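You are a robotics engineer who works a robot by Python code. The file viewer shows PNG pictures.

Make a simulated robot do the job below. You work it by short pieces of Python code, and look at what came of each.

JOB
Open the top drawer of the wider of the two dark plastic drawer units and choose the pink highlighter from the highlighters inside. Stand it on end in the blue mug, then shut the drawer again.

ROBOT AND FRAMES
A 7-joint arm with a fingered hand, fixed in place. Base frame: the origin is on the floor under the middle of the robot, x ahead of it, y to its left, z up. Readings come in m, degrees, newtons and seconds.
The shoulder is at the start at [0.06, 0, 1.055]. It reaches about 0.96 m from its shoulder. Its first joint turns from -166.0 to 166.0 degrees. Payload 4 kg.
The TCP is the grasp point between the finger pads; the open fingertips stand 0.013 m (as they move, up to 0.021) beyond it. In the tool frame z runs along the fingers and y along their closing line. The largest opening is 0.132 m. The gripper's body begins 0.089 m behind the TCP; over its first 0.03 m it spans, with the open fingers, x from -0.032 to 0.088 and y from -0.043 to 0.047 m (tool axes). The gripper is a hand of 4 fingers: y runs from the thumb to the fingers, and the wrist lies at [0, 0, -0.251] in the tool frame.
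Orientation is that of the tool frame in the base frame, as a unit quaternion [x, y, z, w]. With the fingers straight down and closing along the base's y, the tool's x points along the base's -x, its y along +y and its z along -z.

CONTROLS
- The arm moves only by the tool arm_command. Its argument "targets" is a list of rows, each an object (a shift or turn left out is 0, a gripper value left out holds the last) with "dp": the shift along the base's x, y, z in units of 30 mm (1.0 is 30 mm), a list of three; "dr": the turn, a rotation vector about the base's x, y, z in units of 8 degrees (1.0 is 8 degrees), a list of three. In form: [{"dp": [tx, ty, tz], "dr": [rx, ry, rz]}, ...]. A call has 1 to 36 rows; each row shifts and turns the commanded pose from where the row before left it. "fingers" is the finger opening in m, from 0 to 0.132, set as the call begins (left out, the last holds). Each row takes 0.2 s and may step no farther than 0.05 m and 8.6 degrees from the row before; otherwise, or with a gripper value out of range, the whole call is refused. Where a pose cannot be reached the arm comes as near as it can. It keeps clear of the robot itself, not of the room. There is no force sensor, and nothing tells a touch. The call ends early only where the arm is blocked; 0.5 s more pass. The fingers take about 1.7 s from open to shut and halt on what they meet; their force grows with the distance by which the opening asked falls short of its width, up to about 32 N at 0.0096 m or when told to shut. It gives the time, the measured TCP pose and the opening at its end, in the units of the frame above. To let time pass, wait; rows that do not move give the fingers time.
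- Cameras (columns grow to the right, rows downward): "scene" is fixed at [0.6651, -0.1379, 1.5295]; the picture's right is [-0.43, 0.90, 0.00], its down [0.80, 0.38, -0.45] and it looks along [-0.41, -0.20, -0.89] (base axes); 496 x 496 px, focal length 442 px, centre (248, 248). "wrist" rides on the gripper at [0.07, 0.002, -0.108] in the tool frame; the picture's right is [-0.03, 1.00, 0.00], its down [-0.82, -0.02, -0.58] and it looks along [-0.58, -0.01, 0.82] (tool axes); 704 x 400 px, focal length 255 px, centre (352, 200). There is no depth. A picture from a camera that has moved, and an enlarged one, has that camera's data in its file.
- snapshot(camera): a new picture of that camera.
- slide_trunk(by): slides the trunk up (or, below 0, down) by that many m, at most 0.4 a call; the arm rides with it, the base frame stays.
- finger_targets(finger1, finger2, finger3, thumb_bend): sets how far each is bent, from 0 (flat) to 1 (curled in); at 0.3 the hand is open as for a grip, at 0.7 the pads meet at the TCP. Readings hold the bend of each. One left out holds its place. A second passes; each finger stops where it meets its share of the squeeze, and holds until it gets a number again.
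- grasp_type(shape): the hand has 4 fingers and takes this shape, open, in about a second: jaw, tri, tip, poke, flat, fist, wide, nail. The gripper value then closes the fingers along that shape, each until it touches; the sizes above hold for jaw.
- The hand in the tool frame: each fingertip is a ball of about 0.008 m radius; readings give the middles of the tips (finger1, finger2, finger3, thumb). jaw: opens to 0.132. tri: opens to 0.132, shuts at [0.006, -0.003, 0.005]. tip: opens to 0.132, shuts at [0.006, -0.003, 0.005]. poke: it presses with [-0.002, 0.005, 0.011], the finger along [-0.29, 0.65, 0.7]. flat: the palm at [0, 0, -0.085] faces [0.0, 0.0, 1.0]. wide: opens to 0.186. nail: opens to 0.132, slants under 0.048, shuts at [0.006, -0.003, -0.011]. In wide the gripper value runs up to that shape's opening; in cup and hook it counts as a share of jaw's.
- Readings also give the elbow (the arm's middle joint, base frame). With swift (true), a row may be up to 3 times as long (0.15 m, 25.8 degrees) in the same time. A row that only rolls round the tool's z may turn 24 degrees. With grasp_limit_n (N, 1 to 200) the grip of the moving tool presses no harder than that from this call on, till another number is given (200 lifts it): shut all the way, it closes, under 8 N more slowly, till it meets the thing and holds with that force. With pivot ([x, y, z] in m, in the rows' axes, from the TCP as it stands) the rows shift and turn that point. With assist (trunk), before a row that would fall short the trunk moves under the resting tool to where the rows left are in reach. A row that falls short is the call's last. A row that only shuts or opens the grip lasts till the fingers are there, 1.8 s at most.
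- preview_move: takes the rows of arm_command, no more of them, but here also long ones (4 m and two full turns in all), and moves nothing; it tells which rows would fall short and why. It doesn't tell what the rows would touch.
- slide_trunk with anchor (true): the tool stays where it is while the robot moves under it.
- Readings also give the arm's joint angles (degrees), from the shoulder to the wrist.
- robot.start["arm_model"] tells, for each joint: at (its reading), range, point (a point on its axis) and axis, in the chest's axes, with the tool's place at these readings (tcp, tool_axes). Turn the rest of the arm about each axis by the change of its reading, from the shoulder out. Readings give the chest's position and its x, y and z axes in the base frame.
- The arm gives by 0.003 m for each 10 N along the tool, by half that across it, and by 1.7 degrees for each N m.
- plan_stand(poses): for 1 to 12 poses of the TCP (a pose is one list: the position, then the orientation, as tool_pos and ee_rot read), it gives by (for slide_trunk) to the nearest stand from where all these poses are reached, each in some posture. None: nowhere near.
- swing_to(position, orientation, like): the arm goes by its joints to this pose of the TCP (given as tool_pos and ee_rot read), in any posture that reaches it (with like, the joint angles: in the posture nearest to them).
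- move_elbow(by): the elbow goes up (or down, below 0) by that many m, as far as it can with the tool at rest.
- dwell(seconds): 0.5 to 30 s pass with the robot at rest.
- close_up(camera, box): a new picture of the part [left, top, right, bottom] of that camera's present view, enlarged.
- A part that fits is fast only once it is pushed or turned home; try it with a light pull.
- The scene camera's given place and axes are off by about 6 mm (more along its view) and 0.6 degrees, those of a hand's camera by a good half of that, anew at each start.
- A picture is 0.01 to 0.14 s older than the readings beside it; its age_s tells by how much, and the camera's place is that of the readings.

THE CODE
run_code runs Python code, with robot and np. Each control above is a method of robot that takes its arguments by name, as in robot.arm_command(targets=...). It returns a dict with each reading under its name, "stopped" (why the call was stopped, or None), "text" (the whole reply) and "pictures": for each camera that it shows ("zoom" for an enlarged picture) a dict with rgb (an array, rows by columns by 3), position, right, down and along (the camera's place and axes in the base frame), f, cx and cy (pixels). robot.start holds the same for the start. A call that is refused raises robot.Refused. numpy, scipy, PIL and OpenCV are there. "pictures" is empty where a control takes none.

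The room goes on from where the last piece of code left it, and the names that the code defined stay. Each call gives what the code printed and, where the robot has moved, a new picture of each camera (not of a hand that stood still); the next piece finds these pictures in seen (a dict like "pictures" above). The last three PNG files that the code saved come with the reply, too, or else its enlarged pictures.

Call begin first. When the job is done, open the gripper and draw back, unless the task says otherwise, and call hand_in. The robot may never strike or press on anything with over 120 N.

Request:
begin()

```text
The code runs in /workdir/runs/start0.
time: 0.0
tool_pos: [0.2286, -0.4311, 0.9619]
ee_rot: [0.0, 1.0, -0.001, 0.0]
grip_width: 0.1321
shape: jaw
bend: [0.3, 0.3, 0.3, 0.3]
fingertips: [[0.0187, 0.0738, 0.0053], [-0.0177, 0.0739, 0.0056], [-0.0178, -0.0739, 0.0048], [0.0181, -0.0747, 0.0052]]
joint angles: [87.3, 24.1, 23.9, 104.2, -11.8, 54.1, -148.3]
elbow: [0.0856, -0.1837, 1.3758]
trunk travel left (down, up): [-0.5, 0.09]
chest position: [-0.0, 0.0004, 1.0551]
chest axes: [[1.0, -0.0001, -0.0001], [0.0001, 1.0, 0.0], [0.0001, 0.0, 1.0]]
at 0 s; pictures: scene, wrist
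```

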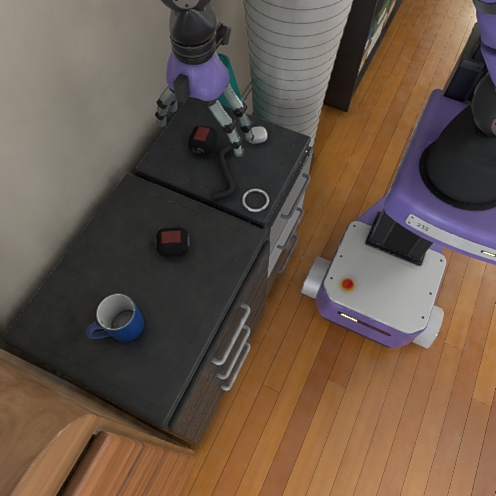

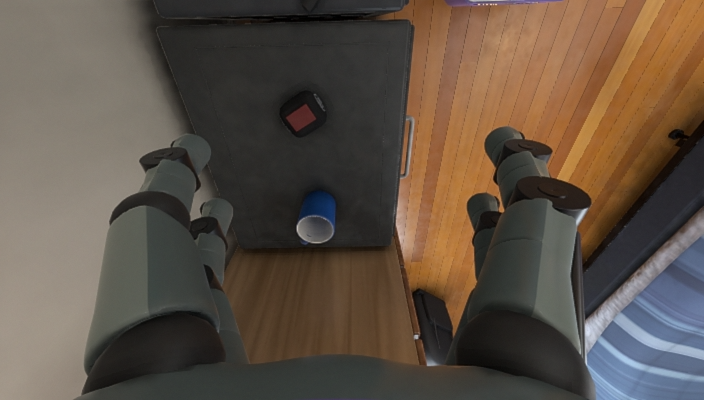

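```python
import numpy as np
np.set_printoptions(precision=4, suppress=True)
print(robot.start.keys())
for k,v in robot.start['pictures'].items():
    print(k,{a:b for a,b in v.items() if a!='rgb'})
print(robot.start['arm_model'])
r=robot.close_up(camera='scene',box=[130,210,330,460])
r=robot.close_up(camera='scene',box=[120,60,330,290])
r=robot.close_up(camera='wrist',box=[250,0,480,260])
```

```text
dict_keys(['stopped', 'text', 'time', 'tool_pos', 'ee_rot', 'grip_width', 'shape', 'bend', 'fingertips', 'joint angles', 'elbow', 'trunk travel left (down, up)', 'chest position', 'chest axes', 'pictures', 'arm_model'])
scene {'position': array([ 0.6651, -0.1379,  1.5295]), 'right': array([-0.4309,  0.9024,  0.    ]), 'down': array([ 0.8037,  0.3838, -0.4548]), 'along': array([-0.4104, -0.196 , -0.8906]), 'f': 441.7, 'cx': 248.0, 'cy': 248.0, 'age_s': 0.056}
wrist {'position': array([ 0.158 , -0.43  ,  1.0695]), 'right': array([0.0257, 0.9997, 0.001 ]), 'down': array([ 0.8165, -0.0216,  0.5769]), 'along': array([ 0.5767, -0.0141, -0.8168]), 'f': 254.9, 'cx': 352.0, 'cy': 200.0, 'age_s': 0.042}
{'at': [87.31, 24.12, 23.9, 104.21, -11.79, 54.12, -148.31], 'range': [[-164.0, 164.0], [-84.0, 118.0], [-147.0, 147.0], [2.0, 147.0], [-164.0, 164.0], [-115.0, 115.0], [-172.0, 172.0]], 'point': [[0.0599, 0.0, -0.1654], [0.0599, 0.0, 0.0002], [0.062, -0.0452, 0.1014], [0.0836, -0.1814, 0.3235], [0.1334, -0.2766, 0.2913], [0.229, -0.4315, 0.1597], [0.229, -0.4315, 0.0897]], 'axis': [[0.0001, 0.0, -1.0], [0.9989, 0.047, 0.0001], [0.0191, -0.4081, 0.9127], [0.8958, 0.4123, 0.1656], [0.4257, -0.6894, -0.5861], [0.8509, 0.5253, 0.0001], [0.0, 0.0, -1.0]], 'slides': [False, False, False, False, False, False, False], 'tcp': [0.2291, -0.4315, -0.0917], 'tool_axes': [[-1.0, 0.0001, 0.0], [0.0001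, 1.0, 0.0], [0.0, 0.0, -1.0]]}
at 0 s; pictures: 002_zoom.png, 003_zoom.png, 004_zoom.png
```

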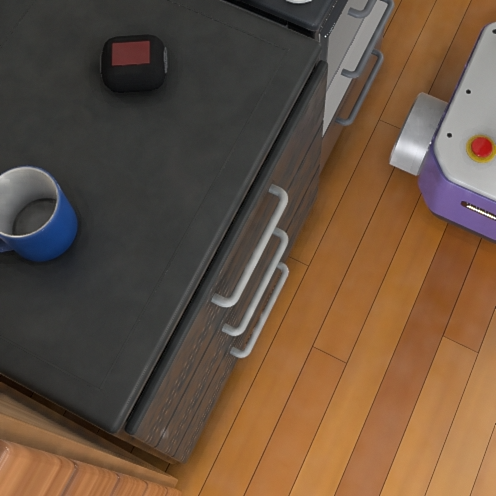

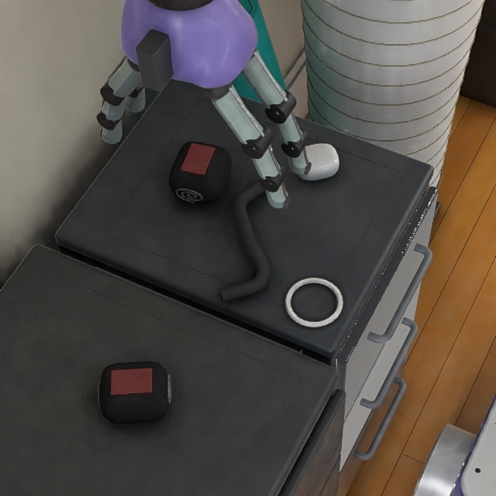

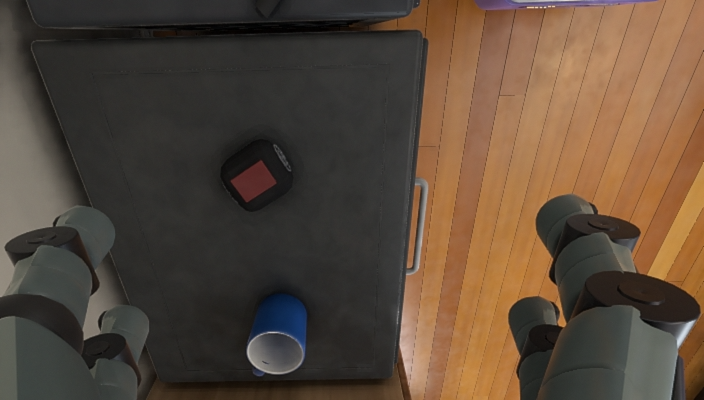

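```python
from PIL import Image
import cv2
from scipy.spatial.transform import Rotation as R
def ray(c,u,v):
    d=np.array(c['along'])+np.array(c['right'])*(u-c['cx'])/c['f']+np.array(c['down'])*(v-c['cy'])/c['f']
    return np.array(c['position']),d/np.linalg.norm(d)
def tri(*obs):
    A=np.zeros((3,3));b=np.zeros(3);rs=[]
    for c,u,v in obs:
        p,d=ray(c,u,v);M=np.eye(3)-np.outer(d,d);A+=M;b+=M@p;rs.append((p,M))
    x=np.linalg.solve(A,b)
    return x,[round(float(np.linalg.norm(M@(x-p))),4) for p,M in rs]
def onz(c,u,v,z):
    p,d=ray(c,u,v);return p+d*(z-p[2])/d[2]
def onax(c,u,v,ax,val):
    p,d=ray(c,u,v);return p+d*(val-p[ax])/d[ax]
def proj(c,x):
    d=np.array(x)-np.array(c['position']);z=d@np.array(c['along'])
    return np.array([c['cx']+c['f']*(d@np.array(c['right']))/z,c['cy']+c['f']*(d@np.array(c['down']))/z])
S0=robot.start['pictures']['scene'];W0=robot.start['pictures']['wrist']
print('corner FR',tri((S0,267,230),(W0,410,21)))
print('corner BR',tri((S0,128,173),(W0,156,27)))
print('corner FL',tri((S0,166,428),(W0,390,246)))
print('mug',tri((S0,116.5,312),(W0,316,229)))
print('red',tri((S0,171,237),(W0,301,118)))
print('handle a',tri((S0,249,309),(W0,413,119)))
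print('handle b',tri((S0,220,364),(W0,407,176)))
```

```text
corner FR (array([ 0.159 , -0.3322,  0.5677]), [0.0048, 0.0048])
corner BR (array([ 0.1592, -0.738 ,  0.5751]), [0.0051, 0.0051])
corner FL (array([ 0.6653, -0.3307,  0.5688]), [0.0081, 0.0081])
mug (array([ 0.5156, -0.5117,  0.6641]), [0.0035, 0.0035])
red (array([ 0.2964, -0.5196,  0.6154]), [0.0043, 0.0043])
handle a (array([ 0.3415, -0.2938,  0.4963]), [0.0037, 0.0037])
handle b (array([ 0.4898, -0.2949,  0.4967]), [0.0013, 0.0013])
at 0 s; pictures: none, as the robot has not moved
```

```python
state={'r':robot.start}
def upd(r):
    state['r']=r;return r
def pose():
    r=state['r'];return np.array(r['tool_pos']),R.from_quat(r['ee_rot'])
def rows_to(p1,R1,p0=None,R0=None,step=0.03,astep=6):
    if p0 is None: p0,R0=pose()
    dp=np.array(p1)-p0; dr=np.degrees((R1*R0.inv()).as_rotvec())
    n=int(max(1,np.ceil(np.linalg.norm(dp)/step),np.ceil(np.linalg.norm(dr)/astep)))
    return [{'dp':list(map(float,dp/n/0.03)),'dr':list(map(float,dr/n/8))} for _ in range(n)]
def show(r):
    print('t',r['time'],'pos',np.array(r['tool_pos']),'q',np.array(r['ee_rot']),'w',r['grip_width'],'J',r['joint angles'],'elbow',r['elbow'],'stop',r['stopped'])
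def move(p1,R1=None,step=0.03,astep=6,**kw):
    if R1 is None: R1=pose()[1]
    rows=rows_to(p1,R1,step=step,astep=astep)
    while rows:
        r=upd(robot.arm_command(targets=rows[:36],**kw));rows=rows[36:]
        if r['stopped']: break
    show(r);return r
Rdown=R.from_quat([0,1,0,0])
def Rx(a): return R.from_euler('x',a,degrees=True)
def Ry(a): return R.from_euler('y',a,degrees=True)
def Rz(a): return R.from_euler('z',a,degrees=True)
for z in [0.75,0.8,0.85]:
    print(z,onz(S0,385,213,z),onz(S0,495,262,z),onz(S0,437,92,z))
print(proj(S0,[0.06,0,0.89]),proj(S0,[0.06,0,0.8]))
for z in [0.2,0.3]:
    print(z,onz(S0,325,300,z),onz(S0,415,335,z))
print(robot.preview_move(targets=rows_to([0.38,-0.2,0.72],Rx(-45)*Rdown))['text'])
for a in [-90,-70,-45]:
    q=(Rx(a)*Rdown).as_quat()
    print(a,robot.plan_stand(poses=[[0.415,y,0.497,*q] for y in [-0.3,-0.2,-0.1,0]])['text'])
```

```text
0.75 [ 0.1107 -0.0891  0.75  ] [0.126  0.1384 0.75  ] [-0.2731 -0.0796  0.75  ]
0.8 [ 0.1463 -0.0922  0.8   ] [0.1606 0.1207 0.8   ] [-0.213  -0.0834  0.8   ]
0.85 [ 0.1819 -0.0954  0.85  ] [0.1952 0.103  0.85  ] [-0.1528 -0.0871  0.85  ]
[463.129  168.3843] [443.3317 196.4684]
0.2 [ 0.1147 -0.1288  0.2   ] [0.1022 0.1616 0.2   ]
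0.3 [ 0.1561 -0.1294  0.3   ] [0.1445 0.139  0.3   ]
every row is in reach
fingertips at the last pose, as now bent (base frame): [[0.362, -0.151, 0.666], [0.398, -0.151, 0.666], [0.398, -0.256, 0.77], [0.362, -0.256, 0.77]]
-90 by: -0.2
-70 by: -0.1
-45 by: 0.0
at 0 s; pictures: scene, wrist
```

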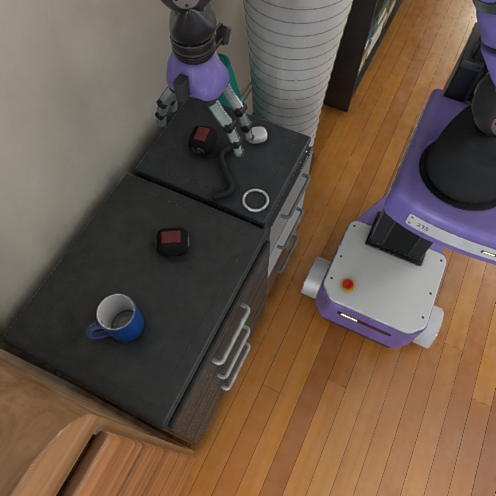

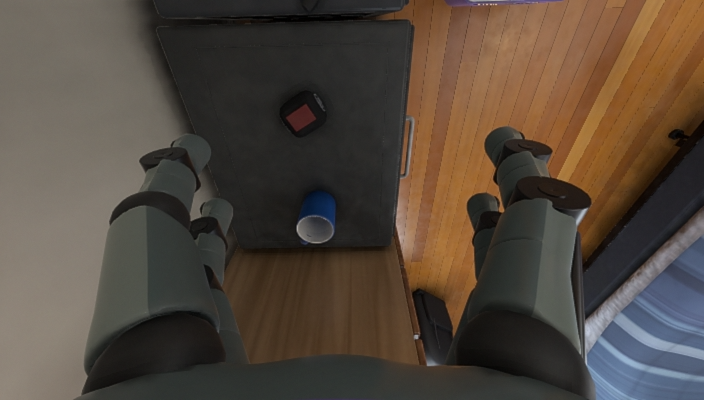

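```python
r=move([0.36,-0.2,0.72],Rx(-45)*Rdown)
```

```text
t 3.0 pos [ 0.3593 -0.2002  0.7222] q [ 0.001  0.924 -0.383  0.001] w 0.1321 J [9.3, 56.0, 5.0, 135.4, -105.5, 51.3, 13.9] elbow [0.3863, -0.051, 1.2292] stop None
at 3 s; pictures: scene, wrist
```

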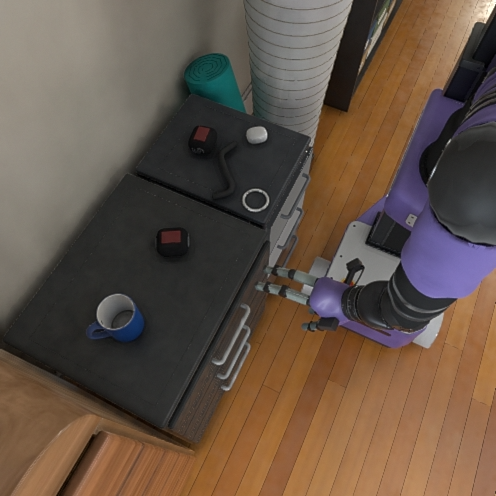

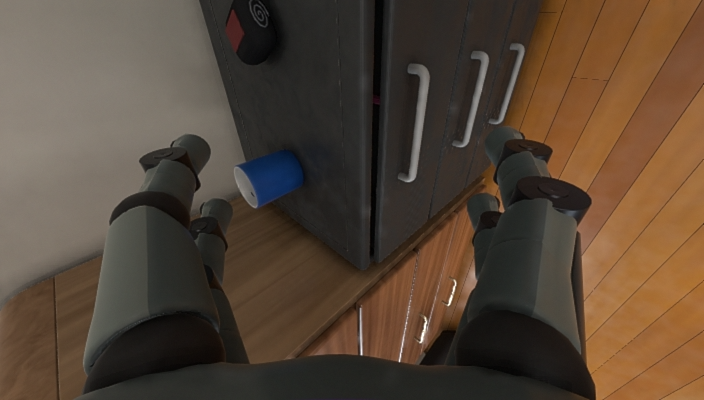

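```python
W1=seen['wrist'];S1=seen['scene']
Z1=robot.close_up(camera='wrist',box=[300,20,560,210])['pictures']['zoom']
Z1b=robot.close_up(camera='wrist',box=[200,120,360,230])['pictures']['zoom']
print({a:b for a,b in Z1.items() if a!='rgb'})
print('ha',tri((W1,425,72),(W0,413,120),(S0,249,309)))
print('hb',tri((W1,412,178),(W0,407,175),(S0,220,364)))
print('mug',tri((W1,246,186),(W0,316,229),(S0,116.5,312)))
print('cornerFL',tri((W1,364,268),(W0,390,246),(S0,166,428)))
```

```text
{'position': array([ 0.2869, -0.1215,  0.7974]), 'right': array([ 0.0261,  0.7071, -0.7067]), 'down': array([0.8149, 0.3943, 0.4248]), 'along': array([ 0.5791, -0.5869, -0.5659]), 'f': 536.6, 'cx': 187.8, 'cy': 378.9, 'age_s': 0.034}
ha (array([ 0.3417, -0.2948,  0.5021]), [0.0023, 0.0039, 0.0049])
hb (array([ 0.488 , -0.2962,  0.4971]), [0.0025, 0.0007, 0.0028])
mug (array([ 0.5143, -0.5113,  0.6678]), [0.0021, 0.0031, 0.0046])
cornerFL (array([ 0.6645, -0.3315,  0.5685]), [0.002, 0.0077, 0.0087])
at 3 s; pictures: 012_zoom.png, 013_zoom.png
```

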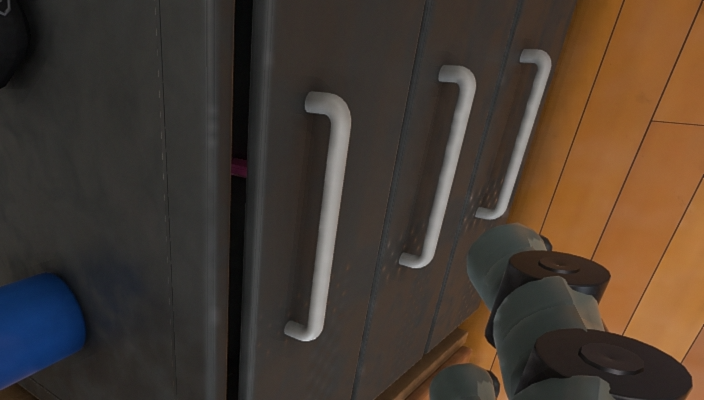

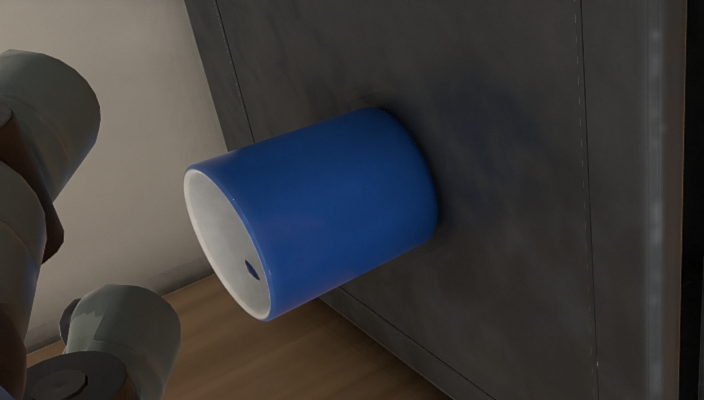

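```python
for uv in [(307,103),(287,328),(340,120),(315,328),(332,200),(322,203),(342,200)]:
    print(uv,onz(Z1,*uv,0.499))
for a in [-45,-55,-60,-65,-70,-80]:
    Rr=Rx(a)*Rdown
    rows=rows_to([0.415,-0.22,0.54],Rr,step=0.1,astep=20)+rows_to([0.415,-0.3,0.499],Rr,[0.415,-0.22,0.54],Rr,step=0.1)+rows_to([0.415,-0.0,0.499],Rr,[0.415,-0.3,0.499],Rr,step=0.05)
    print(a,robot.preview_move(targets=rows)['text'])
r=move([0.415,-0.21,0.57],Rx(-60)*Rdown)
```

```text
(307, 103) [ 0.3395 -0.322   0.499 ]
(287, 328) [ 0.4921 -0.3214  0.499 ]
(340, 120) [ 0.3463 -0.2986  0.499 ]
(315, 328) [ 0.4828 -0.2976  0.499 ]
(332, 200) [ 0.3914 -0.2972  0.499 ]
(322, 203) [ 0.3947 -0.304   0.499 ]
(342, 200) [ 0.3901 -0.2903  0.499 ]
-45 every row is in reach
fingertips at the last pose, as now bent (base frame): [[0.397, 0.049, 0.442], [0.433, 0.049, 0.442], [0.434, -0.056, 0.546], [0.398, -0.056, 0.546]]
-55 every row is in reach
fingertips at the last pose, as now bent (base frame): [[0.397, 0.039, 0.434], [0.433, 0.039, 0.434], [0.434, -0.046, 0.555], [0.398, -0.046, 0.555]]
-60 every row is in reach
fingertips at the last pose, as now bent (base frame): [[0.397, 0.033, 0.431], [0.433, 0.033, 0.431], [0.434, -0.041, 0.559], [0.398, -0.041, 0.559]]
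-65 every row is in reach
fingertips at the last pose, as now bent (base frame): [[0.397, 0.027, 0.428], [0.433, 0.027, 0.428], [0.434, -0.036, 0.562], [0.398, -0.036, 0.562]]
-70 every row is in reach
fingertips at the last pose, as now bent (base frame): [[0.397, 0.021, 0.426], [0.433, 0.021, 0.426], [0.434, -0.03, 0.565], [0.398, -0.03, 0.565]]
-80 every row is in reach
fingertips at the last pose, as now bent (base frame): [[0.397, 0.008, 0.424], [0.433, 0.008, 0.424], [0.434, -0.018, 0.569], [0.398, -0.018, 0.569]]
t 4.6 pos [ 0.4177 -0.2106  0.5692] q [-0.001  0.866 -0.5   -0.004] w 0.1321 J [1.2, 87.1, 2.3, 101.7, -95.2, 62.8, 9.4] elbow [0.43, -0.0048, 1.0278] stop None
at 5 s; pictures: scene, wrist
```

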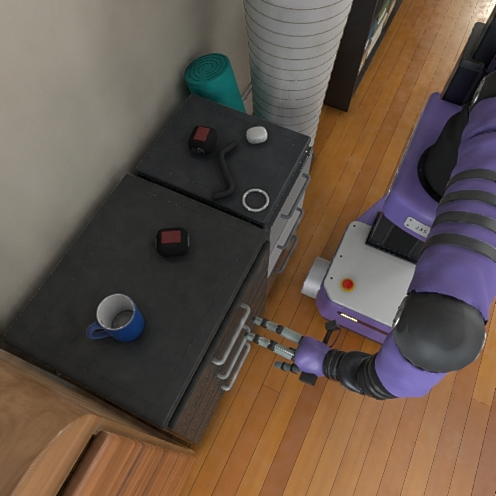

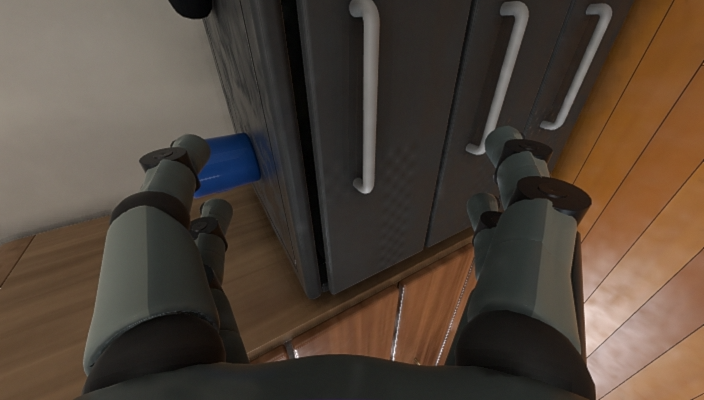

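```python
W2=seen['wrist']
print(state['r']['text'])
Z2=robot.close_up(camera='wrist',box=[190,0,560,210])['pictures']['zoom']
def plane(c,a,b):
    p,d1=ray(c,*a);_,d2=ray(c,*b);n=np.cross(d1,d2);n/=np.linalg.norm(n);return n,n@p
pl=[plane(W2,(371,30),(368,175)),plane(Z1,(339,135),(317,310)),plane(W0,(412.5,125),(408,170))]
for x in [0.36,0.415,0.47]:
    A=np.array([n[1:] for n,d in pl]);b=np.array([d-n[0]*x for n,d in pl])
    s=np.linalg.lstsq(A,b,rcond=None)[0];print(x,s,A@s-b)
print(tri((W2,351,8),(Z1,307,103)),tri((W2,354,184),(Z1,287,328)))
```

```text
time: 4.6
tool_pos: [0.4177, -0.2106, 0.5692]
ee_rot: [-0.001, 0.866, -0.5, -0.004]
grip_width: 0.1321
shape: jaw
bend: [0.3, 0.3, 0.3, 0.3]
fingertips: [[0.0187, 0.0738, 0.0053], [-0.0177, 0.0739, 0.0056], [-0.0178, -0.0739, 0.0048], [0.0181, -0.0747, 0.0052]]
joint angles: [1.2, 87.1, 2.3, 101.7, -95.2, 62.8, 9.4]
elbow: [0.43, -0.0048, 1.0278]
joints allow a turn about the tool's z of: [160.0, -180.0]
trunk travel left (down, up): [-0.5, 0.09]
chest position: [-0.0006, 0.0002, 1.0465]
chest axes: [[1.0, -0.0001, -0.0001], [0.0001, 1.0, 0.0], [0.0001, 0.0, 1.0]]
0.36 [-0.2974  0.5012] [-0.0004  0.0006 -0.0003]
0.415 [-0.2969  0.5017] [-0.0004  0.0005 -0.0002]
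0.47 [-0.2964  0.5023] [-0.0003  0.0004 -0.0002]
(array([ 0.3378, -0.3166,  0.5069]), [0.0003, 0.0003]) (array([ 0.4866, -0.3156,  0.5075]), [0.0003, 0.0003])
at 5 s; pictures: 022_zoom.png
```

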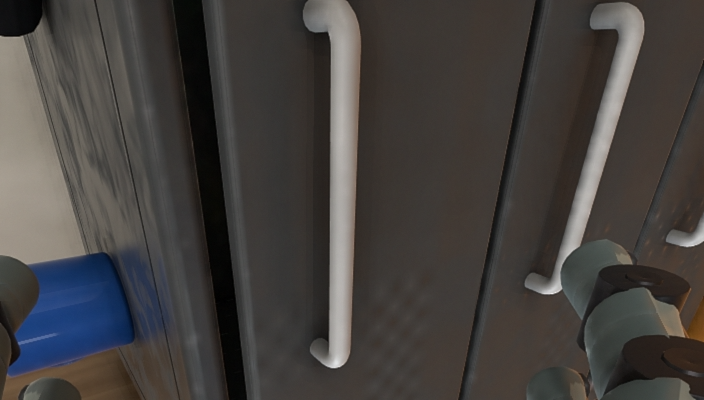

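```python
Rh=Rx(-80)*Rdown
r=move([0.413,-0.25,0.510],Rh,fingers=0.04)
r=upd(robot.dwell(seconds=0.7));print(r['text'])
```

```text
t 5.9 pos [ 0.4098 -0.2488  0.5086] q [-0.001  0.767 -0.641  0.004] w 0.0734 J [-2.3, 111.1, -2.6, 72.6, -87.9, 77.2, 3.8] elbow [0.3913, 0.0128, 0.8866] stop None
time: 6.6
tool_pos: [0.4095, -0.2483, 0.5089]
ee_rot: [-0.001, 0.767, -0.641, 0.003]
grip_width: 0.0354
shape: jaw
bend: [0.66, 0.66, 0.66, 0.57]
fingertips: [[0.0179, 0.0165, 0.0015], [-0.0189, 0.0161, 0.002], [-0.0185, -0.0162, 0.002], [0.0185, -0.0246, 0.0025]]
joint angles: [-2.3, 111.0, -2.5, 72.7, -87.8, 77.3, 3.8]
elbow: [0.3909, 0.0097, 0.8848]
trunk travel left (down, up): [-0.499, 0.091]
chest position: [0.0001, -0.0003, 1.0521]
chest axes: [[1.0, -0.0001, -0.0002], [0.0001, 1.0, 0.0], [0.0002, 0.0, 1.0]]
at 7 s; pictures: scene, wrist
```

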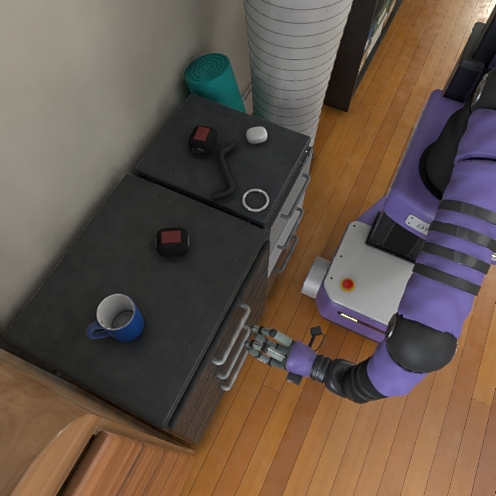

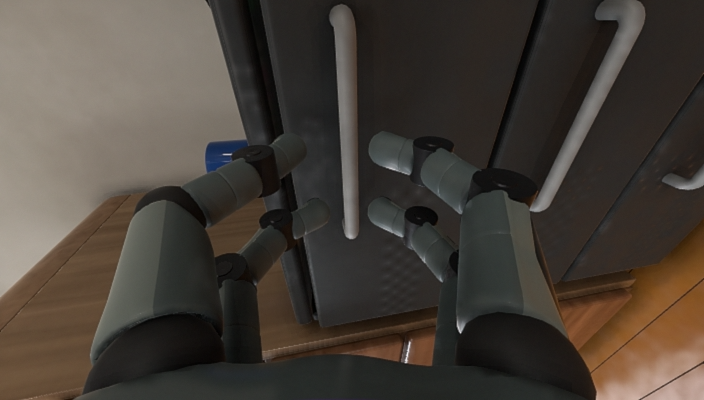

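```python
W3=seen['wrist']
pl.append(plane(W3,(345,35),(351,220)))
for x in [0.36,0.415,0.47]:
    A=np.array([n[1:] for n,d in pl]);b=np.array([d-n[0]*x for n,d in pl])
    s=np.linalg.lstsq(A,b,rcond=None)[0];print(x,s,A@s-b)
r=move([0.413,-0.280,0.505],Rh,step=0.015)
r=move([0.413,-0.301,0.5015],Rh,step=0.008)
```

```text
0.36 [-0.2974  0.5013] [-0.0003  0.0006 -0.0003 -0.0001]
0.415 [-0.2969  0.5017] [-0.0004  0.0005 -0.0002  0.    ]
0.47 [-0.2964  0.5021] [-0.0005  0.0003 -0.0001  0.0002]
t 7.6 pos [ 0.414  -0.2816  0.5034] q [-0.001  0.767 -0.641  0.001] w 0.039 J [0.3, 112.3, -5.4, 69.9, -89.0, 74.7, 2.3] elbow [0.3902, -0.0025, 0.8759] stop None
t 8.4 pos [ 0.4145 -0.2983  0.5027] q [ 0.     0.764 -0.645 -0.001] w 0.0392 J [1.8, 113.0, -7.0, 68.4, -89.3, 73.8, 1.4] elbow [0.3852, -0.0167, 0.8735] stop None
at 8 s; pictures: scene, wrist
```

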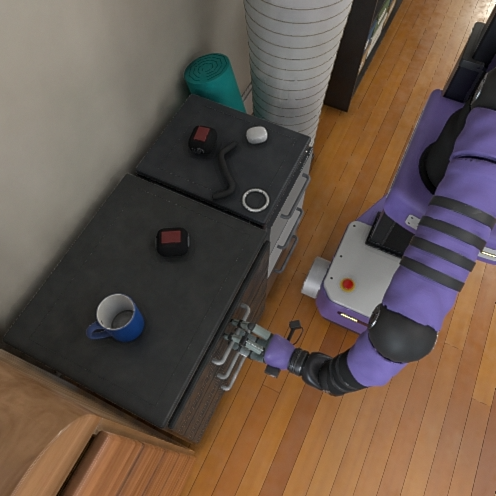

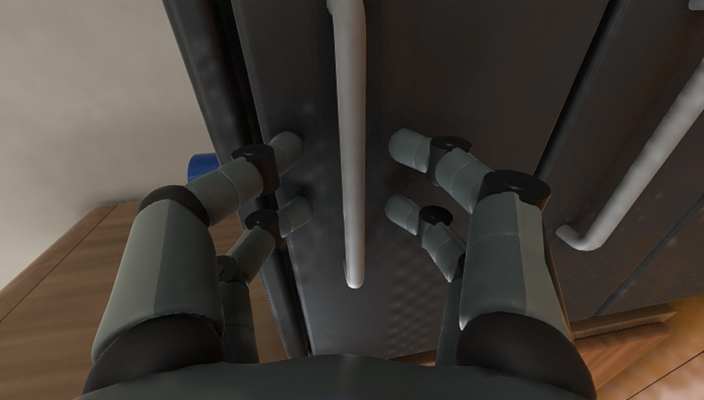

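```python
r=upd(robot.dwell(seconds=0.5));show(r);print(r['fingertips'])
r=upd(robot.arm_command(targets=[{'dp':[0,0,0]}]*5,fingers=0.0));show(r);print(r['fingertips'],r['bend'])
```

```text
t 8.9 pos [ 0.4143 -0.2984  0.5028] q [ 0.001  0.764 -0.645 -0.002] w 0.039 J [1.7, 113.1, -7.0, 68.4, -89.2, 73.9, 1.4] elbow [0.3829, -0.0142, 0.8751] stop None
[[0.0183, 0.0281, 0.0063], [-0.018, 0.0278, 0.0055], [-0.0175, -0.0275, 0.0047], [0.0177, -0.028, 0.0056]]
t 10.4 pos [ 0.4133 -0.2996  0.5036] q [ 0.001  0.764 -0.645 -0.002] w 0.0008 J [1.8, 113.1, -7.1, 68.4, -89.3, 73.8, 1.4] elbow [0.3849, -0.0136, 0.8713] stop None
[[0.018, 0.0127, 0.0056], [-0.0173, 0.0124, 0.0057], [-0.0176, -0.0087, 0.0062], [0.0185, -0.0077, 0.0053]] [0.67, 0.67, 0.7, 0.7]
at 10 s; pictures: scene, wrist
```

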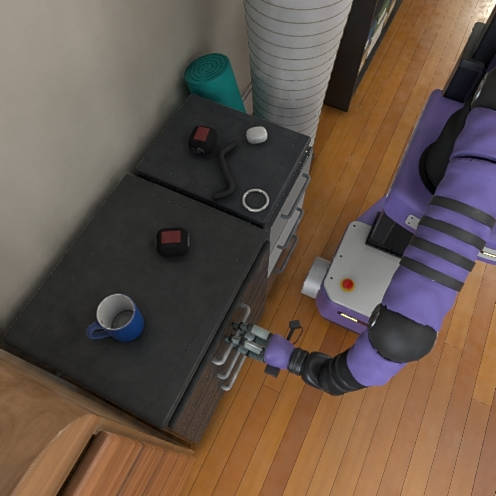

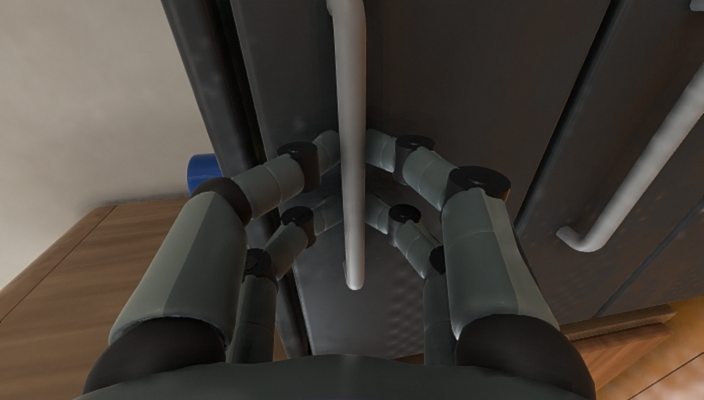

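```python
r=upd(robot.arm_command(targets=[{'dp':[0,0.005/0.03,0]}]*8));show(r);print(r['fingertips'],r['bend'])
```

```text
t 12.6 pos [ 0.4133 -0.2599  0.5014] q [-0.003  0.765 -0.644  0.   ] w 0.0003 J [-1.4, 112.7, -3.6, 69.5, -88.0, 76.7, 1.8] elbow [0.3879, 0.0047, 0.8773] stop None
[[0.0185, 0.0028, 0.0019], [-0.0177, 0.004, 0.0031], [-0.0171, -0.0013, 0.0011], [0.0183, -0.0002, 0.0018]] [0.73, 0.72, 0.74, 0.75]
at 13 s; pictures: scene, wrist
```

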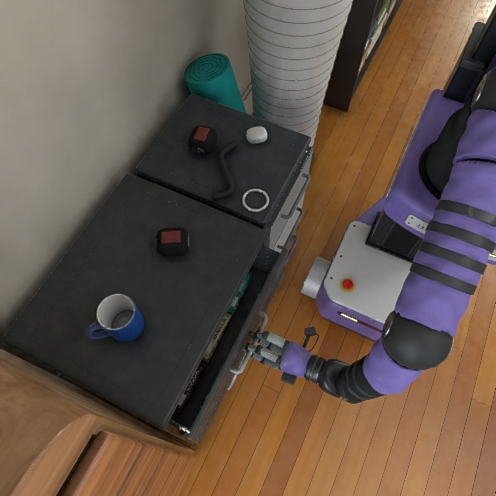

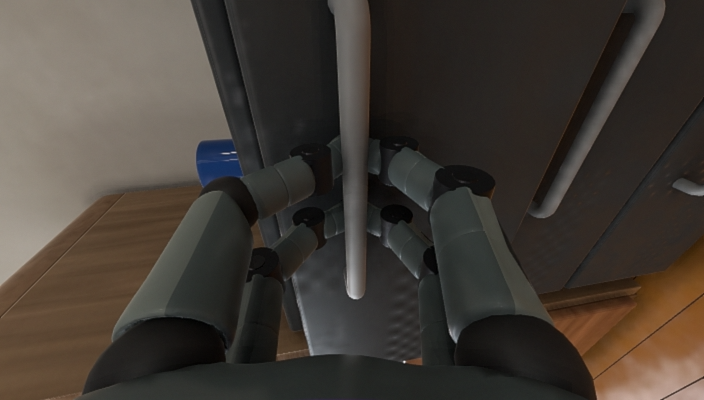

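```python
r=upd(robot.arm_command(targets=[{'dp':[0,0.01/0.03,0]}]*14));show(r);print(r['fingertips'],r['bend'])
Z=robot.close_up(camera='scene',box=[140,230,360,480])['pictures']['zoom']
```

```text
t 15.8 pos [ 0.414  -0.1213  0.5028] q [-0.005  0.765 -0.644  0.   ] w 0.0003 J [-13.7, 113.6, 7.2, 64.6, -79.5, 87.0, -0.7] elbow [0.3723, 0.0826, 0.8727] stop None
[[0.0185, 0.0028, 0.0019], [-0.0177, 0.004, 0.0031], [-0.0171, -0.0013, 0.0011], [0.0183, -0.0002, 0.0018]] [0.73, 0.72, 0.74, 0.75]
at 16 s; pictures: scene, wrist, 035_zoom.png
```

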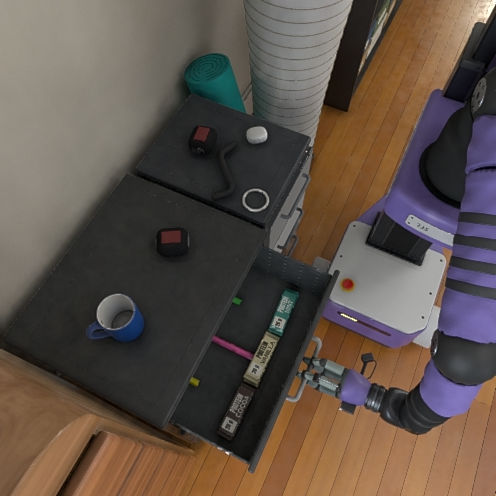

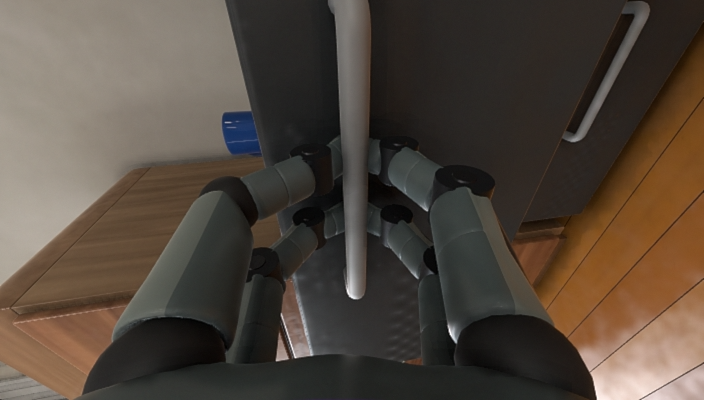

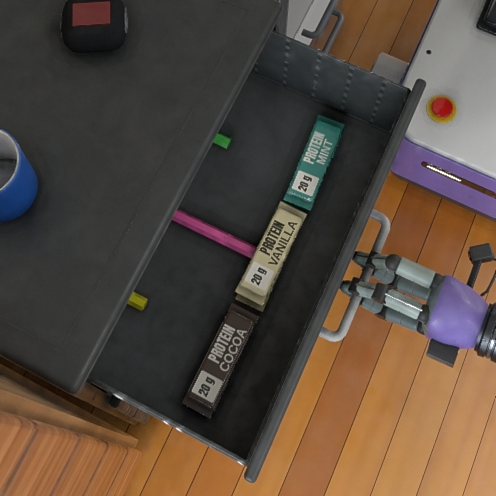

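```python
print(robot.preview_move(targets=[{'dp':[0,0.02/0.03,0]}]*6)['text'])
ycmd=-0.1213
for i in range(5):
    r=upd(robot.arm_command(targets=[{'dp':[0,0.005/0.03,0]}]*4));ycmd+=0.02
    print(round(ycmd,4),r['tool_pos'],r['bend'],r['stopped'])
    if r['stopped'] or ycmd-r['tool_pos'][1]>0.004 or min(r['bend'])<0.70: break
Z=robot.close_up(camera='scene',box=[150,230,400,496])['pictures']['zoom']
```

```text
every row is in reach
fingertips at the last pose, as now bent (base frame): [[0.396, -0.001, 0.5], [0.432, -0.002, 0.498], [0.432, -0.001, 0.504], [0.396, -0.002, 0.503]]
-0.1013 [0.4131, -0.1002, 0.5019] [0.73, 0.72, 0.74, 0.75] None
-0.0813 [0.4135, -0.0801, 0.5013] [0.73, 0.72, 0.74, 0.75] None
-0.0613 [0.4141, -0.0611, 0.5018] [0.73, 0.72, 0.74, 0.75] None
-0.0413 [0.4151, -0.0423, 0.5016] [0.73, 0.72, 0.74, 0.75] None
-0.0213 [0.4147, -0.0207, 0.502] [0.73, 0.72, 0.74, 0.75] None
at 22 s; pictures: scene, wrist, 043_zoom.png
```

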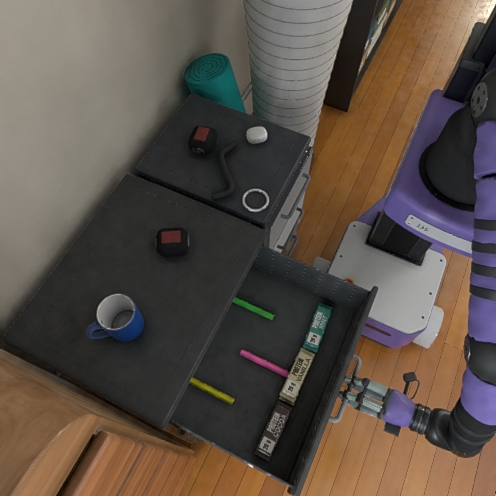

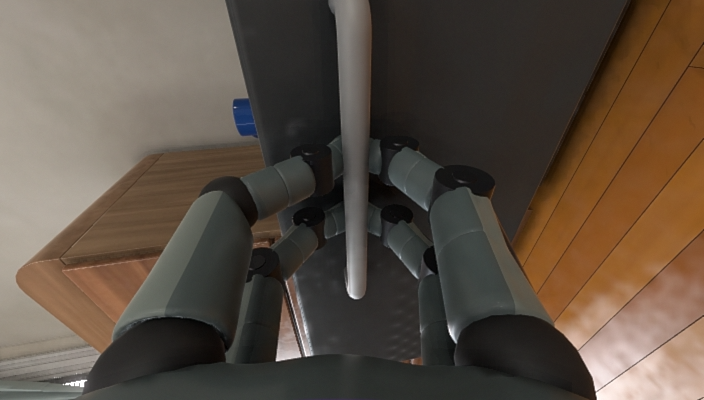

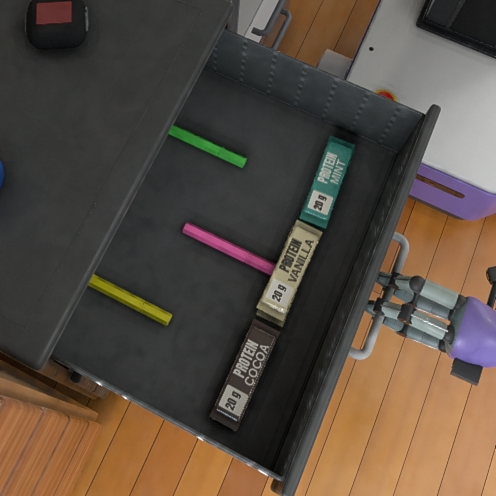

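```python
r=upd(robot.arm_command(targets=[{'dp':[0,0,0]}]*4,fingers=0.05));show(r);print(r['fingertips'])
print(robot.preview_move(targets=rows_to([0.414,0.025,0.51],Rh))['text'])
r=move([0.414,0.025,0.51],Rh,step=0.012)
```

```text
t 24.0 pos [ 0.4139 -0.0191  0.5046] q [ 0.     0.762 -0.648 -0.003] w 0.051 J [-23.1, 116.4, 14.5, 53.1, -74.2, 95.9, -5.9] elbow [0.3465, 0.1314, 0.8561] stop None
[[0.0178, 0.0304, 0.005], [-0.0175, 0.0304, 0.0044], [-0.0179, -0.0274, 0.0033], [0.0195, -0.0364, 0.0054]]
every row is in reach
fingertips at the last pose, as now bent (base frame): [[0.396, 0.025, 0.478], [0.432, 0.025, 0.478], [0.432, 0.015, 0.536], [0.394, 0.013, 0.544]]
t 25.2 pos [0.4126 0.0241 0.5079] q [ 0.002  0.768 -0.641 -0.001] w 0.0498 J [-28.8, 116.6, 15.2, 48.2, -69.5, 97.5, -8.3] elbow [0.3306, 0.1625, 0.8539] stop None
at 25 s; pictures: scene, wrist
```

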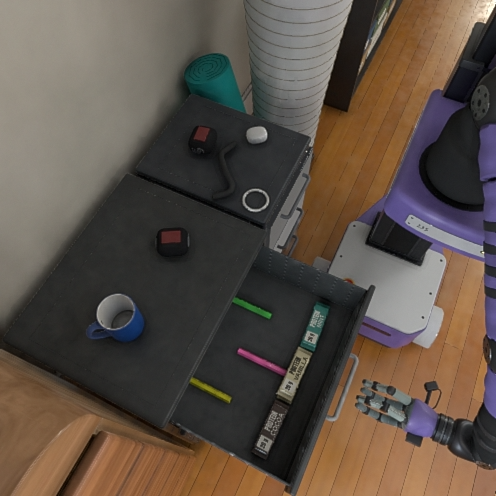

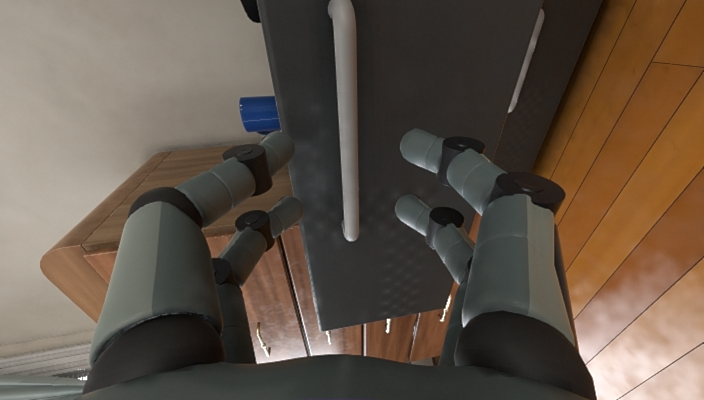

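```python
Rg=Rz(90)*Rdown
p0,R0=pose()
rows=rows_to([0.414,0.02,0.68],Rx(-60)*Rdown)+rows_to([0.41,-0.2,0.66],Rg,[0.414,0.02,0.68],Rx(-60)*Rdown)
print(len(rows),robot.preview_move(targets=rows)['text'])
r=move([0.414,0.02,0.68],Rx(-60)*Rdown)
r=move([0.41,-0.2,0.66],Rg,fingers=0.1)
```

```text
24 every row is in reach
fingertips at the last pose, as now bent (base frame): [[0.378, -0.218, 0.656], [0.377, -0.182, 0.656], [0.444, -0.182, 0.655], [0.444, -0.219, 0.656]]
t 26.8 pos [0.4153 0.0175 0.6813] q [ 0.002  0.867 -0.498  0.003] w 0.0498 J [-15.2, 74.7, 21.6, 104.4, -71.4, 80.0, 5.9] elbow [0.4082, 0.1088, 1.1174] stop None
t 30.9 pos [ 0.409  -0.1965  0.6585] q [ 0.708 -0.707  0.001 -0.004] w 0.0982 J [24.2, 55.7, -6.2, 118.3, -137.5, -8.0, -70.1] elbow [0.3564, -0.138, 1.2315] stop None
at 31 s; pictures: scene, wrist
```

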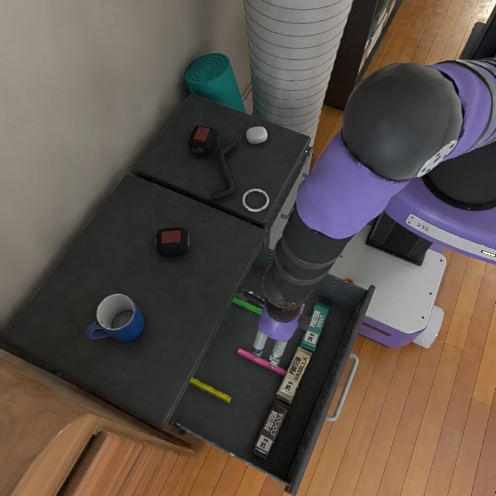

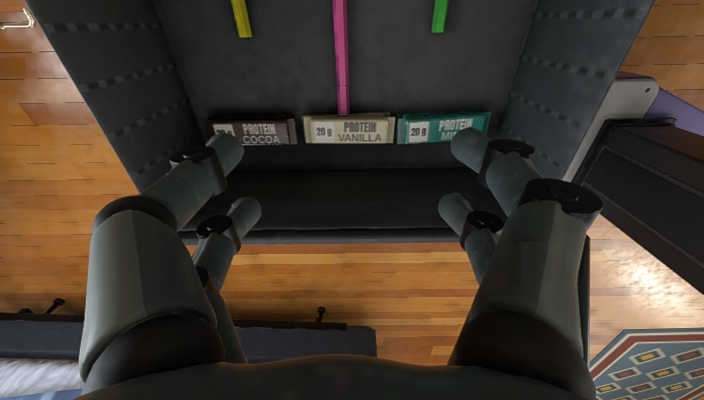

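```python
W4=seen['wrist'];S4=seen['scene']
Z4=robot.close_up(camera='wrist',box=[210,0,490,160])['pictures']['zoom']
r=move([0.41,-0.28,0.63],Rg)
W5=robot.snapshot(camera='wrist')['pictures']['wrist']
Z5=robot.close_up(camera='wrist',box=[170,0,530,205])['pictures']['zoom']
```

```text
t 32.0 pos [ 0.4101 -0.2826  0.6311] q [ 0.709 -0.705 -0.004  0.001] w 0.0982 J [29.7, 62.5, -11.5, 105.8, -140.6, -16.1, -73.6] elbow [0.3558, -0.178, 1.1938] stop None
at 32 s; pictures: scene, wrist, 053_zoom.png, 056_zoom.png
```

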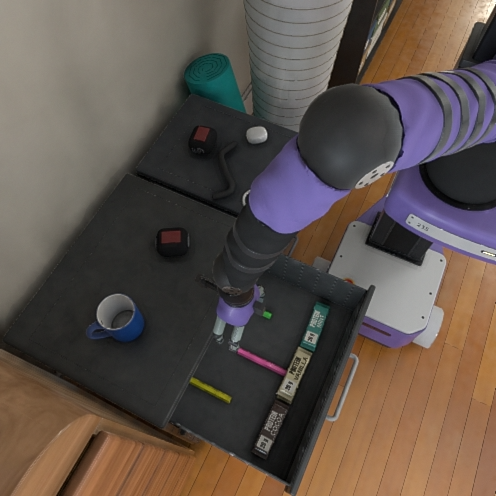

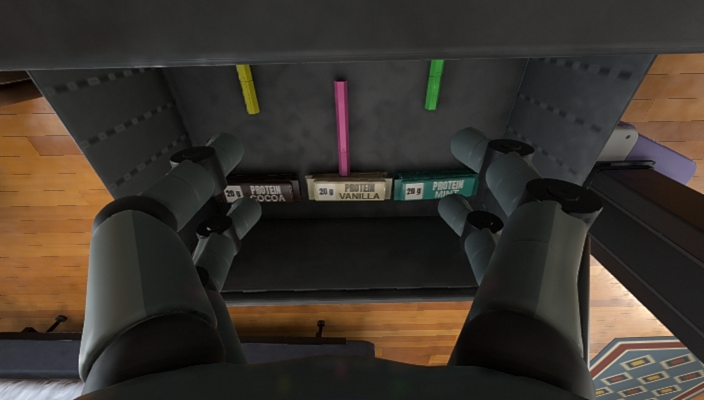

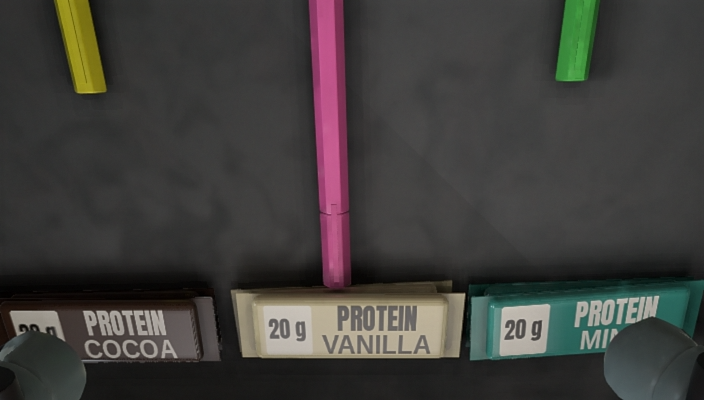

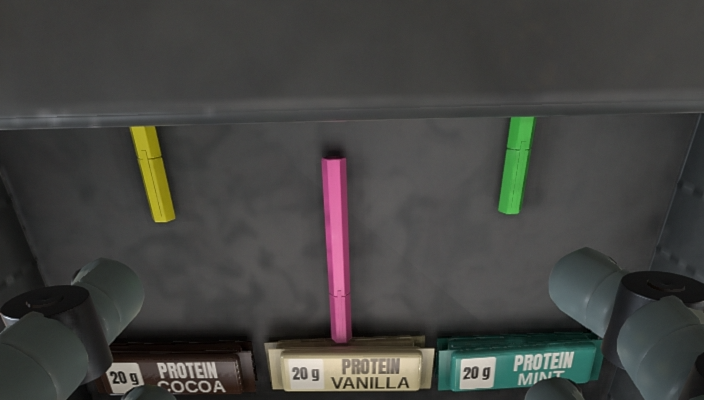

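```python
SZ=robot.close_up(camera='scene',box=[225,325,325,425])['pictures']['zoom']
print('cap line',tri((Z4,335,212),(Z5,340,296)))
print('cap end',tri((Z4,337,286),(Z5,342,342)))
print('yellow end',tri((Z4,91,92),(Z5,164,221)))
print('green end',tri((Z4,572,80),(Z5,510,213)))
print('van 20g',tri((Z4,286,330),(Z5,306,374)))
print('free end',tri((Z5,334,159),(S4,239,351)))
for z in [0.41,0.42,0.43]:
    print(z,onz(Z5,334,159,z),onz(Z5,322,159,z),onz(Z5,347,159,z),onz(Z5,342,342,z))
print('top edge',onz(Z5,340,120,0.56))
```

```text
cap line (array([ 0.4215, -0.1941,  0.3881]), [0.0002, 0.0002])
cap end (array([ 0.4218, -0.1539,  0.3881]), [0.0005, 0.0005])
yellow end (array([ 0.5424, -0.2521,  0.3846]), [0.0001, 0.0001])
green end (array([ 0.3008, -0.2518,  0.3835]), [0.0004, 0.0004])
van 20g (array([ 0.4517, -0.1335,  0.4031]), [0.0009, 0.0009])
free end (array([ 0.4193, -0.285 ,  0.3729]), [0.0035, 0.0035])
0.41 [ 0.4205 -0.2941  0.41  ] [ 0.4278 -0.2943  0.41  ] [ 0.4126 -0.294   0.41  ] [ 0.4204 -0.1665  0.41  ]
0.42 [ 0.4201 -0.296   0.42  ] [ 0.4272 -0.2961  0.42  ] [ 0.4124 -0.2958  0.42  ] [ 0.42   -0.1722  0.42  ]
0.43 [ 0.4197 -0.2978  0.43  ] [ 0.4265 -0.298   0.43  ] [ 0.4123 -0.2977  0.43  ] [ 0.4196 -0.178   0.43  ]
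top edge [ 0.4121 -0.3331  0.56  ]
at 32 s; pictures: 058_zoom.png
```

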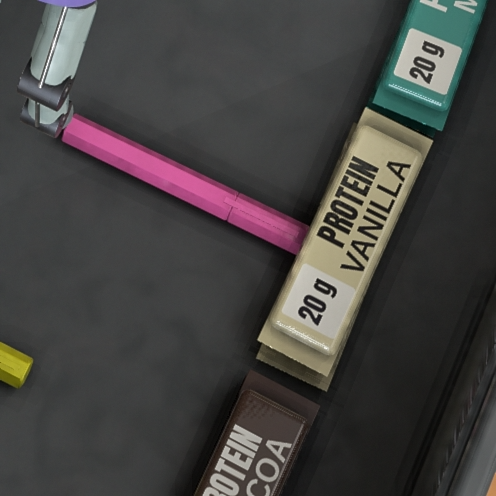

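```python
Rg2=Rz(-90)*Rdown
r=move([0.42,-0.2,0.63],Rdown,astep=8)
r=move([0.42,-0.2,0.60],Rg2,astep=8)
W6=robot.snapshot(camera='wrist')['pictures']['wrist']
Z6=robot.close_up(camera='wrist',box=[220,0,490,153])['pictures']['zoom']
```

```text
t 34.8 pos [ 0.4205 -0.1982  0.6286] q [ 0.004  1.    -0.002  0.   ] w 0.0982 J [10.1, 63.6, -21.6, 113.6, -103.1, -19.6, -5.7] elbow [0.3984, -0.0755, 1.188] stop None
t 37.5 pos [ 0.42   -0.2     0.6008] q [ 0.707  0.707  0.001 -0.004] w 0.0982 J [5.9, 70.1, -27.3, 110.9, -93.0, -26.0, 77.5] elbow [0.4175, -0.0532, 1.1498] stop None
at 38 s; pictures: scene, wrist, 062_zoom.png
```

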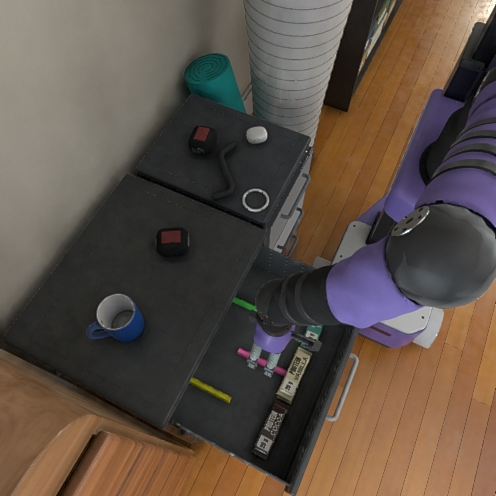

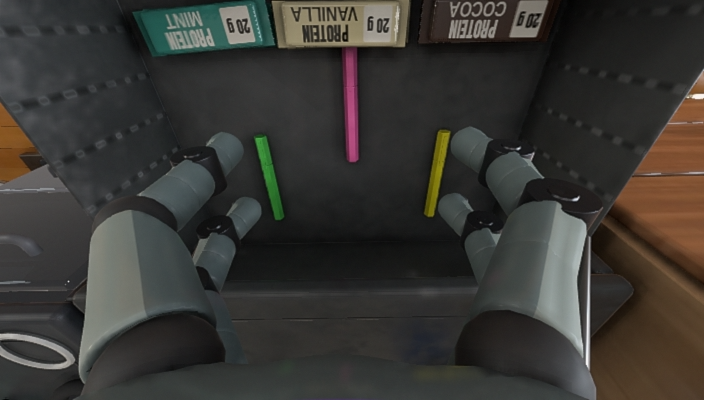

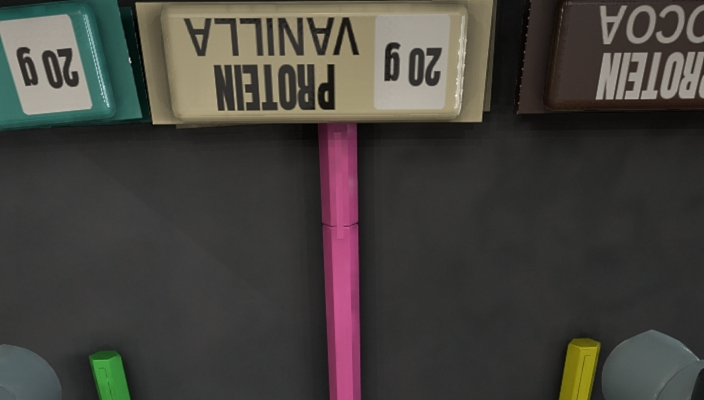

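```python
print('cap line',tri((Z4,335,212),(Z5,340,296),(Z6,340,226)))
print('free end',tri((Z5,334,159),(W6,352.5,161)))
for z in [0.38,0.387]:
    print(z,onz(Z6,340,226,z),onz(Z6,338,124,z),onz(W6,352.5,161,z),onz(Z6,322,226,z),onz(Z6,358,226,z))
print('bar edge',onz(Z6,338,123,0.403))
r=move([0.421,-0.195,0.46],Rg2,step=0.02,fingers=0.04)
r=upd(robot.dwell(seconds=0.8));show(r);print(r['fingertips'])
W7=robot.snapshot(camera='wrist')['pictures']['wrist']
Z7=robot.close_up(camera='wrist',box=[130,0,570,250])['pictures']['zoom']
```

```text
cap line (array([ 0.4196, -0.1939,  0.3882]), [0.0022, 0.0018, 0.004])
free end (array([ 0.4185, -0.2897,  0.387 ]), [0.003, 0.003])
0.38 [ 0.4155 -0.195   0.38  ] [ 0.4159 -0.1548  0.38  ] [ 0.4154 -0.2928  0.38  ] [ 0.4072 -0.1948  0.38  ] [ 0.4237 -0.1952  0.38  ]
0.387 [ 0.4156 -0.1937  0.387 ] [ 0.416  -0.1543  0.387 ] [ 0.4155 -0.2894  0.387 ] [ 0.4075 -0.1935  0.387 ] [ 0.4236 -0.1939  0.387 ]
bar edge [ 0.4162 -0.1529  0.403 ]
t 39.6 pos [ 0.4192 -0.1977  0.4582] q [0.707 0.707 0.001 0.001] w 0.0395 J [9.7, 88.8, -21.3, 94.6, -81.4, -21.6, 70.5] elbow [0.4227, -0.0746, 1.0201] stop None
t 40.4 pos [ 0.4201 -0.1986  0.4577] q [0.707 0.707 0.001 0.001] w 0.0401 J [9.7, 88.9, -21.3, 94.6, -81.1, -21.6, 70.2] elbow [0.4227, -0.0746, 1.0201] stop None
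[[0.018, 0.0282, 0.0056], [-0.0173, 0.0279, 0.005], [-0.0185, -0.0279, 0.0047], [0.0195, -0.028, 0.0045]]
at 40 s; pictures: scene, wrist, 067_zoom.png
```

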